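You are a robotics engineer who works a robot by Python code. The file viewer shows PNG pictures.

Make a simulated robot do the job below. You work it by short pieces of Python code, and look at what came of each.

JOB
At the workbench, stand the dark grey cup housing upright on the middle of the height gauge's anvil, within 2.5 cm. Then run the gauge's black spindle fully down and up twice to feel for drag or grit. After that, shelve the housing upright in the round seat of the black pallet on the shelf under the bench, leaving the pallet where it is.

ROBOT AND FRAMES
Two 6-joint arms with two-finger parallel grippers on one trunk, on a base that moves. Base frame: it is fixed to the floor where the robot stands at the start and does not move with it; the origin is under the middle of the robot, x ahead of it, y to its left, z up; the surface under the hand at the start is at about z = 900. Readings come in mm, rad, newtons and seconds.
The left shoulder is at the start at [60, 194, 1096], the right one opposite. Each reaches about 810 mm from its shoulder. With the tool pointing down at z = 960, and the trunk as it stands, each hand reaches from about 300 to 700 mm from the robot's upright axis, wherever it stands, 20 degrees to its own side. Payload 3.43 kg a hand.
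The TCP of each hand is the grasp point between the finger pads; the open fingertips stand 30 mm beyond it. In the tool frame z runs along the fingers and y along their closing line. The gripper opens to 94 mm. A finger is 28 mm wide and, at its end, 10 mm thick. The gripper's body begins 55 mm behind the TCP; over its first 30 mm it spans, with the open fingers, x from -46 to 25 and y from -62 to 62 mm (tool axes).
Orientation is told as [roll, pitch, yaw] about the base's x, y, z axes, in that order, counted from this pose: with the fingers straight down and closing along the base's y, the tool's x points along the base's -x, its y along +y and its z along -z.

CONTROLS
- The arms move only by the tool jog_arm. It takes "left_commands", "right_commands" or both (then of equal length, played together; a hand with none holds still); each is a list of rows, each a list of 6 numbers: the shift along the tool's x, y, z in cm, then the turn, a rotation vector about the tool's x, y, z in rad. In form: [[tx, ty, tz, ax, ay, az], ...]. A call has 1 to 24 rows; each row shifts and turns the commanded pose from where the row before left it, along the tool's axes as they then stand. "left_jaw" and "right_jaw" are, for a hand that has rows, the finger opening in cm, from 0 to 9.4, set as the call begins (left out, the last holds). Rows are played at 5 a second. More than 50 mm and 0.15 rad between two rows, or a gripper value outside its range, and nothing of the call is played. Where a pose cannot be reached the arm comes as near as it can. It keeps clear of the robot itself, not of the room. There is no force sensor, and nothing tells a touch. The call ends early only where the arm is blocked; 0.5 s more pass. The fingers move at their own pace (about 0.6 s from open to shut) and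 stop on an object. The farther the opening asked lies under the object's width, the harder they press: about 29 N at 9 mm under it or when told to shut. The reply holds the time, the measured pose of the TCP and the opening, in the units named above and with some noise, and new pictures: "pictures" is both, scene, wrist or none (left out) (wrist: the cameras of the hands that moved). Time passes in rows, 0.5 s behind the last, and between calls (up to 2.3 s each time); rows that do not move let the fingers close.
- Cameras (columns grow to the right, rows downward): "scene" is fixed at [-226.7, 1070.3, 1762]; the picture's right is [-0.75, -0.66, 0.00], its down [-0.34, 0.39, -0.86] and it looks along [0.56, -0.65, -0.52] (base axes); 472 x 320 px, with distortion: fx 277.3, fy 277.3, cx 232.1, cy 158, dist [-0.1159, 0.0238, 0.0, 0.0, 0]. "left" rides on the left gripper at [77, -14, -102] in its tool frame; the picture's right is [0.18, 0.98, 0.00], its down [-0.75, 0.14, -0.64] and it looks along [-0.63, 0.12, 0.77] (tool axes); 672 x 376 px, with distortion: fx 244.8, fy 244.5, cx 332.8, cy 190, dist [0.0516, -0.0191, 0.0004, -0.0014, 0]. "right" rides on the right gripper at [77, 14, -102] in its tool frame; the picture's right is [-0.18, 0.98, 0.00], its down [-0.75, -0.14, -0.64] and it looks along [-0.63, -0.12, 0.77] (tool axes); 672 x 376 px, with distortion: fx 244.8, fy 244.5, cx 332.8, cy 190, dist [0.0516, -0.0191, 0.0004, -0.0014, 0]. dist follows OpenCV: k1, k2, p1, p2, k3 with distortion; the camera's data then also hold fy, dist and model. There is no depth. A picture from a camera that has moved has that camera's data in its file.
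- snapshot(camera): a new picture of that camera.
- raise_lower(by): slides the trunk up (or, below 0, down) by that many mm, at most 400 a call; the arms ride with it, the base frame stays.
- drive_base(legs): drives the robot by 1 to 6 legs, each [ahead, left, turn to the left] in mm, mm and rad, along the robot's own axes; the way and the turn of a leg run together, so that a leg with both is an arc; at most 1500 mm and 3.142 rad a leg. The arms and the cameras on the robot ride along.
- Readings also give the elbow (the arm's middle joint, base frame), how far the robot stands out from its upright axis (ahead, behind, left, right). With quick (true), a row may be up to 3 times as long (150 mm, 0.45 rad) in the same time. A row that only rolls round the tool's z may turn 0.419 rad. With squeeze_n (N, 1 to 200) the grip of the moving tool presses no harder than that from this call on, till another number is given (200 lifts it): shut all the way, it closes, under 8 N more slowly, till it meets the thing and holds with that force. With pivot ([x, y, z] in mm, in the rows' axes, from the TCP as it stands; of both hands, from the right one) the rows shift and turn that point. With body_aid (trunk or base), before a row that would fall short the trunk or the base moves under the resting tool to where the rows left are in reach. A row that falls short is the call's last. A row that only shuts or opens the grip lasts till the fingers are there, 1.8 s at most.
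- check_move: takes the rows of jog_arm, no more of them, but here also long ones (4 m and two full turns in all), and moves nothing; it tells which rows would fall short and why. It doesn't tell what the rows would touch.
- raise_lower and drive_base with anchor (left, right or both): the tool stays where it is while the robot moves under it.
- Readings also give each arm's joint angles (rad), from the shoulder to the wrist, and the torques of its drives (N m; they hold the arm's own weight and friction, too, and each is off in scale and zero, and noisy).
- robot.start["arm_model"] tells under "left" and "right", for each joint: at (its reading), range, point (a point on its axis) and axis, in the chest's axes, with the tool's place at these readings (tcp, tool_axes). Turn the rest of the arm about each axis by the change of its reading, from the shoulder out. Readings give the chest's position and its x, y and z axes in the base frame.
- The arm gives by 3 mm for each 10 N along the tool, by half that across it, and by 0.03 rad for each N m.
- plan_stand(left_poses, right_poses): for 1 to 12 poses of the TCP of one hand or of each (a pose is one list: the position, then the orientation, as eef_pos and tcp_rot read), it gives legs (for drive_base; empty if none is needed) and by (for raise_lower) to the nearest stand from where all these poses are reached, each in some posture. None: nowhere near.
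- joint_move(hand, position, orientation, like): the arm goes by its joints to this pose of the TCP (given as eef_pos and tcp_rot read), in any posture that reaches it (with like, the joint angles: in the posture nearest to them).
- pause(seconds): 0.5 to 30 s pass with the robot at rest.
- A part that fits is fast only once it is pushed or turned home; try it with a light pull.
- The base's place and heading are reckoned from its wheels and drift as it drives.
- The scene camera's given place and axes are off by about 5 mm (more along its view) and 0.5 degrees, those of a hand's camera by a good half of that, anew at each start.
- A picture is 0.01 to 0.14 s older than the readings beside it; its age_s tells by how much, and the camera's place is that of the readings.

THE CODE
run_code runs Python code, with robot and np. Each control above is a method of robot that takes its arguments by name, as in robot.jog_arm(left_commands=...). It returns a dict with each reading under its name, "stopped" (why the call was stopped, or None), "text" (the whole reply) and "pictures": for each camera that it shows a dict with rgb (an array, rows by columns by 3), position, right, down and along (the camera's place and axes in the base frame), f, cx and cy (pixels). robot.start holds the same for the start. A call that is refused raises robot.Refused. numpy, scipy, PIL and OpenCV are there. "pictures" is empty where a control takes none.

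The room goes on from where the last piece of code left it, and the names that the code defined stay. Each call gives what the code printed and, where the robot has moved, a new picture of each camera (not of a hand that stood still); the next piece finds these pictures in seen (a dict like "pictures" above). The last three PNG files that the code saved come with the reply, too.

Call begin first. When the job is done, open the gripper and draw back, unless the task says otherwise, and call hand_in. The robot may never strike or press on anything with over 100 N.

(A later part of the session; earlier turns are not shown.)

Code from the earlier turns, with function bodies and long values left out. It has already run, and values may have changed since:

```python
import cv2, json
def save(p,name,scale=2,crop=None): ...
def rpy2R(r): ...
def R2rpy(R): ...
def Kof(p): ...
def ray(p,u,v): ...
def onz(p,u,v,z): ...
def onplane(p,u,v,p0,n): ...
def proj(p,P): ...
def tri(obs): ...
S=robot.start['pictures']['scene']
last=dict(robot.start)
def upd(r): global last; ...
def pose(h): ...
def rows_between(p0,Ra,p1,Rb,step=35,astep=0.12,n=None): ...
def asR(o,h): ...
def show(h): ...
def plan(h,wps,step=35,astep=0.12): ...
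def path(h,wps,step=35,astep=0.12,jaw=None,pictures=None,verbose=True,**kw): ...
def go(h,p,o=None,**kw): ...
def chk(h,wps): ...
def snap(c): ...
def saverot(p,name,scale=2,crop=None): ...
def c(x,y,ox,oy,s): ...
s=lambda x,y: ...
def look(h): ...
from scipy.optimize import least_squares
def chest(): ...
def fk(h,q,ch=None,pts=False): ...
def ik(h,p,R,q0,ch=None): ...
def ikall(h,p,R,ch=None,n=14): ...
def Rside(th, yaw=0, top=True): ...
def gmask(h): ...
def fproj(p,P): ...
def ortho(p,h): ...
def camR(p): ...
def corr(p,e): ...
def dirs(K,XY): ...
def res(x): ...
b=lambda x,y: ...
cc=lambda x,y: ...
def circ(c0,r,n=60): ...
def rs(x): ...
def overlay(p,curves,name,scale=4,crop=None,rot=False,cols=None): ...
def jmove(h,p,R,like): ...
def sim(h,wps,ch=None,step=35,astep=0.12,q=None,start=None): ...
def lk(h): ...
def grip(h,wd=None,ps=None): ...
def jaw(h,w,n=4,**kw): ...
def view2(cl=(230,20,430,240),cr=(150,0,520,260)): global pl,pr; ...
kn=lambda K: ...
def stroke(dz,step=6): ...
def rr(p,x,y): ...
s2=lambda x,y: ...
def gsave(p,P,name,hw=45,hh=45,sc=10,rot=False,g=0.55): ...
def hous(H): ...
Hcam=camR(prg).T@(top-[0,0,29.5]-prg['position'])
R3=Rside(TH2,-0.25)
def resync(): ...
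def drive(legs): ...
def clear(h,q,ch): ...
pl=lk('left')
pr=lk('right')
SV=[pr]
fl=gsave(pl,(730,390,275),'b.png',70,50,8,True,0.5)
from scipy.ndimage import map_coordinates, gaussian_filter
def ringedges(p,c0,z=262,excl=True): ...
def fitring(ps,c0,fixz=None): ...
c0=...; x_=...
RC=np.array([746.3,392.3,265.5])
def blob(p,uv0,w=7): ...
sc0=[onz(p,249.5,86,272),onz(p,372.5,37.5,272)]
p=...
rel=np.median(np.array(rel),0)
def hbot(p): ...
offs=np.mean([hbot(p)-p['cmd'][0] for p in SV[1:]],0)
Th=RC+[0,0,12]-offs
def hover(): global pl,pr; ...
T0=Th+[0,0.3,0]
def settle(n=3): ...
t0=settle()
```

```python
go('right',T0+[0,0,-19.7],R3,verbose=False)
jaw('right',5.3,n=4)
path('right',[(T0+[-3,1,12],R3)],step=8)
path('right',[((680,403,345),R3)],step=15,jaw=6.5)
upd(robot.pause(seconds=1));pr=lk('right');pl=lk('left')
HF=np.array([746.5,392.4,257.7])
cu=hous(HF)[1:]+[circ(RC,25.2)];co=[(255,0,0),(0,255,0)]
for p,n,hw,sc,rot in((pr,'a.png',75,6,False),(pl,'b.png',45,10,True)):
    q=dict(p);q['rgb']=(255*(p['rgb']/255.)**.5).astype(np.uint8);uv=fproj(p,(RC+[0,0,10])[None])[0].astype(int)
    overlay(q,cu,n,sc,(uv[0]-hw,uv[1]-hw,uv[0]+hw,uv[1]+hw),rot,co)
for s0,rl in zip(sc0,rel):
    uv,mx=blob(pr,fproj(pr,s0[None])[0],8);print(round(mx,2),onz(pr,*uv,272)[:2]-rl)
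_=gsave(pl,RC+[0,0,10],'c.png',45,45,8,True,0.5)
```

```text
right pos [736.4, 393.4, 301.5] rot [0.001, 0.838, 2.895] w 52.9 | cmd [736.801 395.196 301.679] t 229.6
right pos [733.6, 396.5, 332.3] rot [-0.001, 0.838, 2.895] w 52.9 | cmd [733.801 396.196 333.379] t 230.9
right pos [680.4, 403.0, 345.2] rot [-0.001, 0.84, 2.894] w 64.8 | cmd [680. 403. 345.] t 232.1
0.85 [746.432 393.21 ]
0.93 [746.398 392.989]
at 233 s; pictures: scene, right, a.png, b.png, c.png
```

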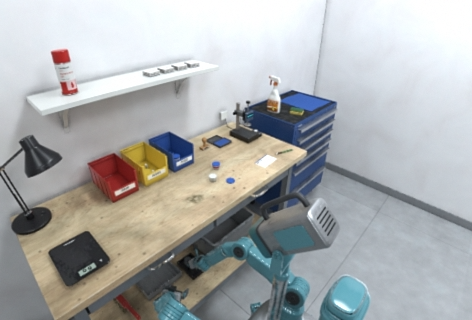

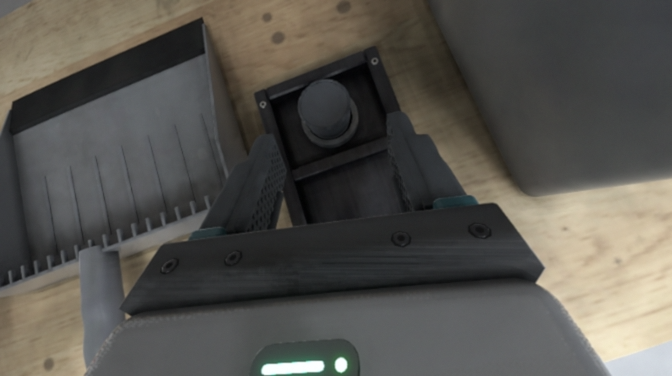

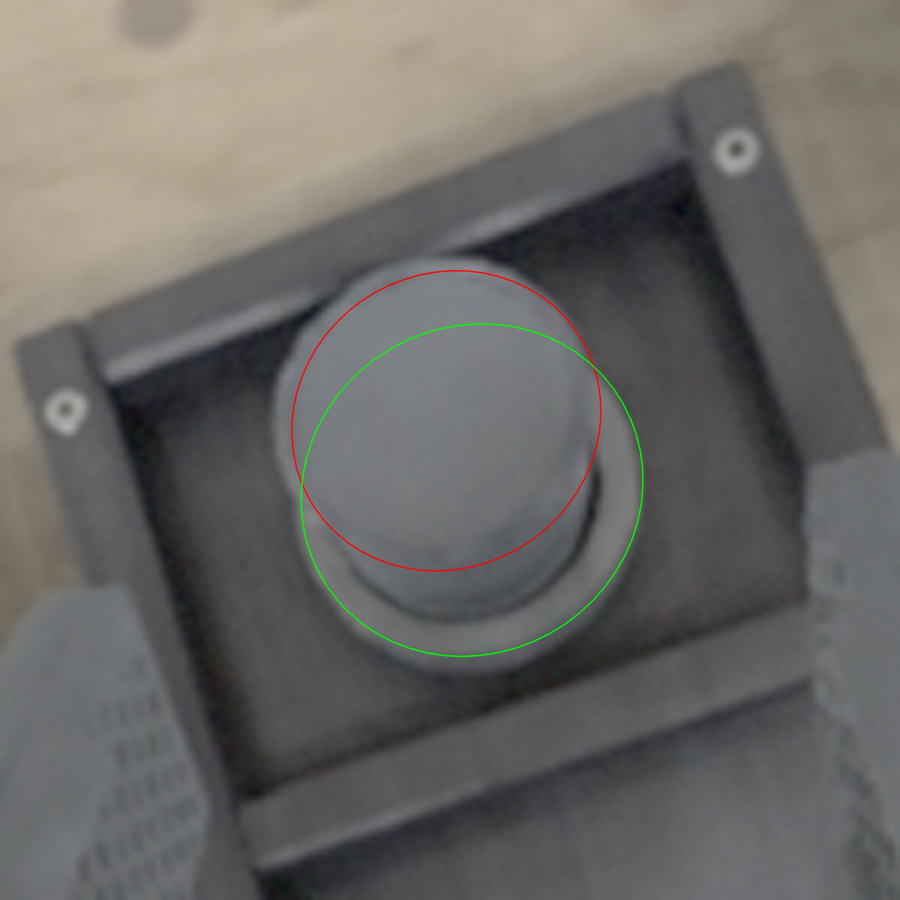

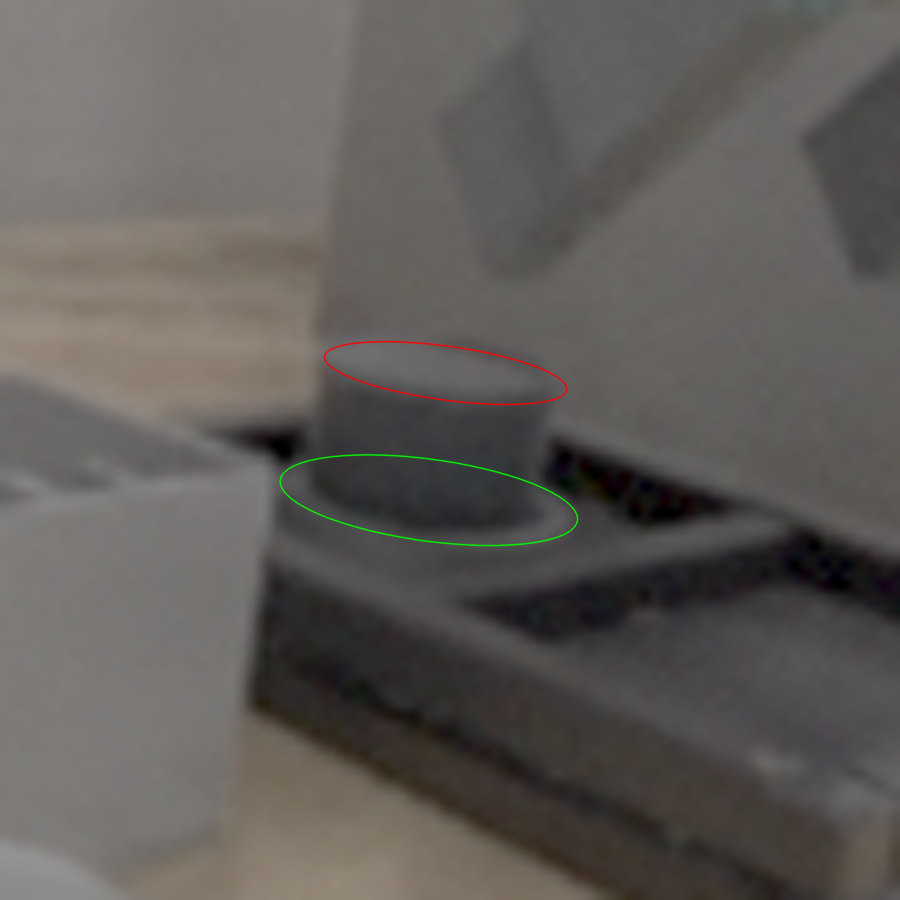

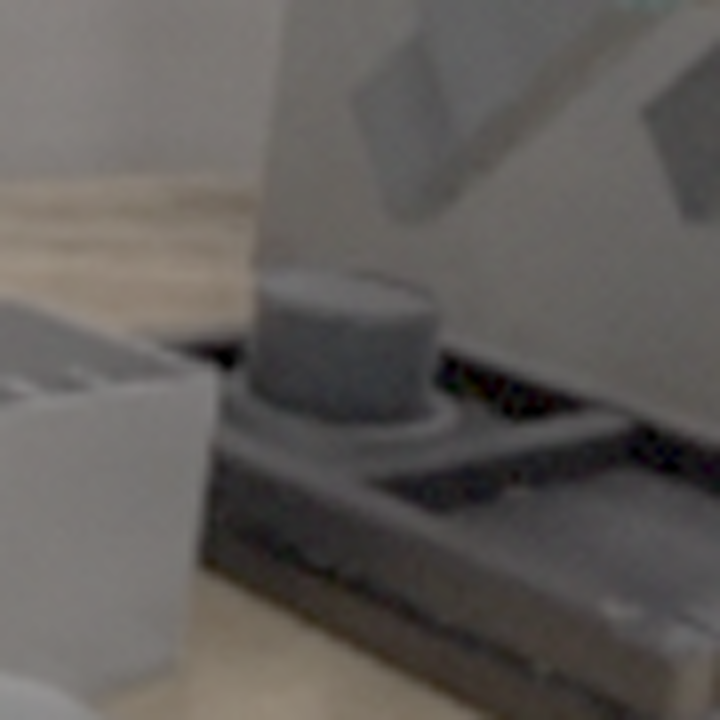

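```python
go('right',(675,403,360),R3,step=15)
r=drive([[-260,0,0]])
WR=[((270,390,470),R3)];WL=[((200,700,500),rpy2R((0,-0.6,-1.05)))]
sim('right',WR);sim('left',WL)
path('right',WR,step=25,jaw=9.4);path('left',WL,step=25,astep=.08)
print(last['stands out'],last['robot x, y, heading'])
S9=snap('scene')
save(np.hstack([S['rgb'][90:320,0:330],S9['rgb'][90:320,0:330]]),'a.png',3)
```

```text
right pos [675.7, 402.1, 359.1] rot [0.001, 0.84, 2.894] w 64.8 | cmd [675. 403. 360.] t 233.9
[-293.4, 503.1, 0.013] [742.0, 306.0, 355.0, 356.0] [410.1, 397.3, 359.7] 64.8 238.3
[270. 390. 470.] [-0.31  0.67  0.    2.06  1.13 -0.74  2.27] maxstep 0.16 err 0.0 elbow [-14. 301. 821.] wrist [122. 428. 607.]
[200. 700. 500.] [ 0.16  0.39  0.    1.94  0.4   0.6  -1.58] maxstep 0.15 err 0.0 elbow [-84. 822. 839.] wrist [142. 800. 669.]
right pos [270.2, 391.4, 471.7] rot [-0.001, 0.84, 2.893] w 93.9 | cmd [270. 390. 470.] t 240.4
left pos [198.6, 700.8, 497.9] rot [0.002, -0.603, -1.052] w 94.1 | cmd [200. 700. 500.] t 242.7
[606.0, 306.0, 377.0, 356.0] [-293.4, 503.1, 0.013]
at 243 s; pictures: scene, right, left, a.png
```

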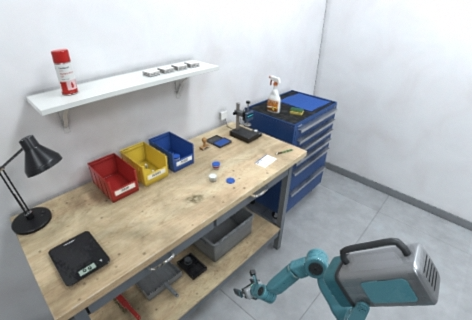

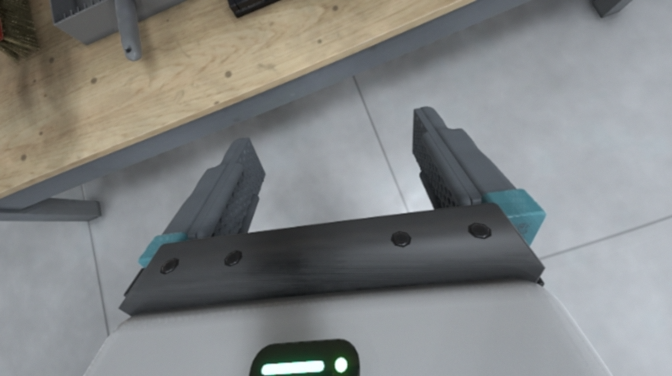

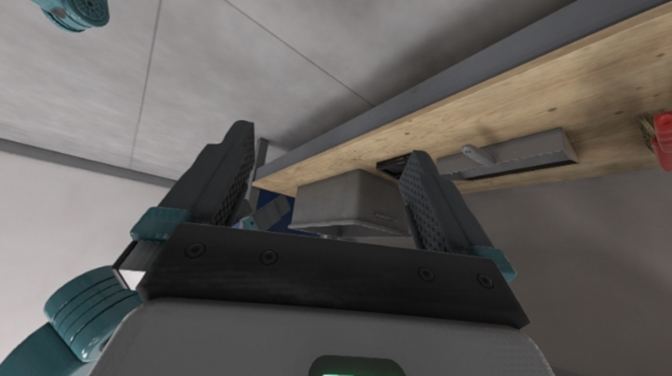

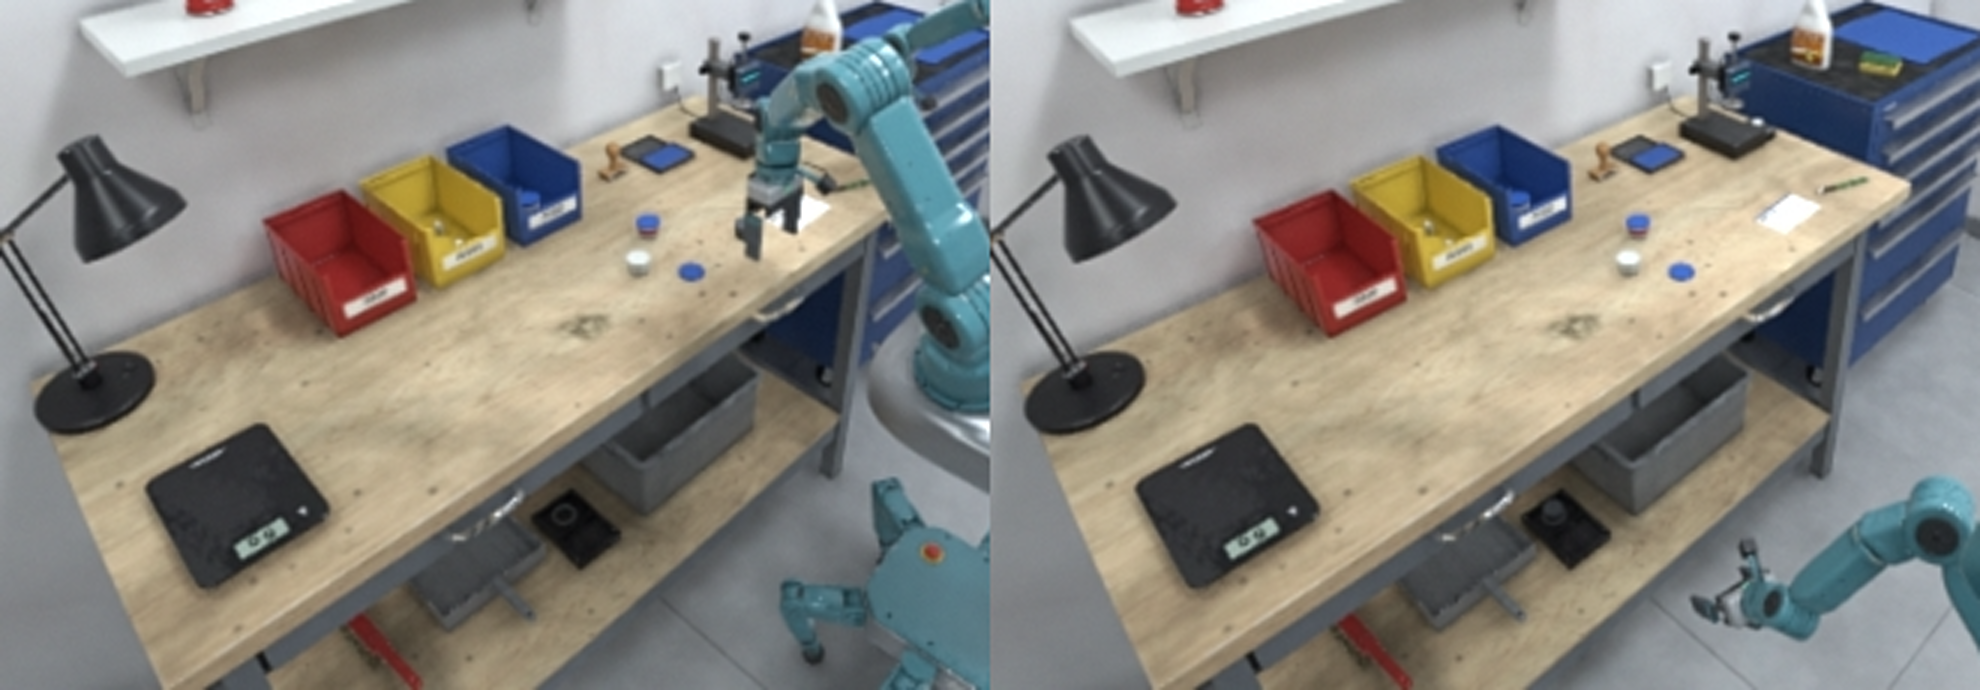

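Request:
hand_in()

```text
Handed in.
```

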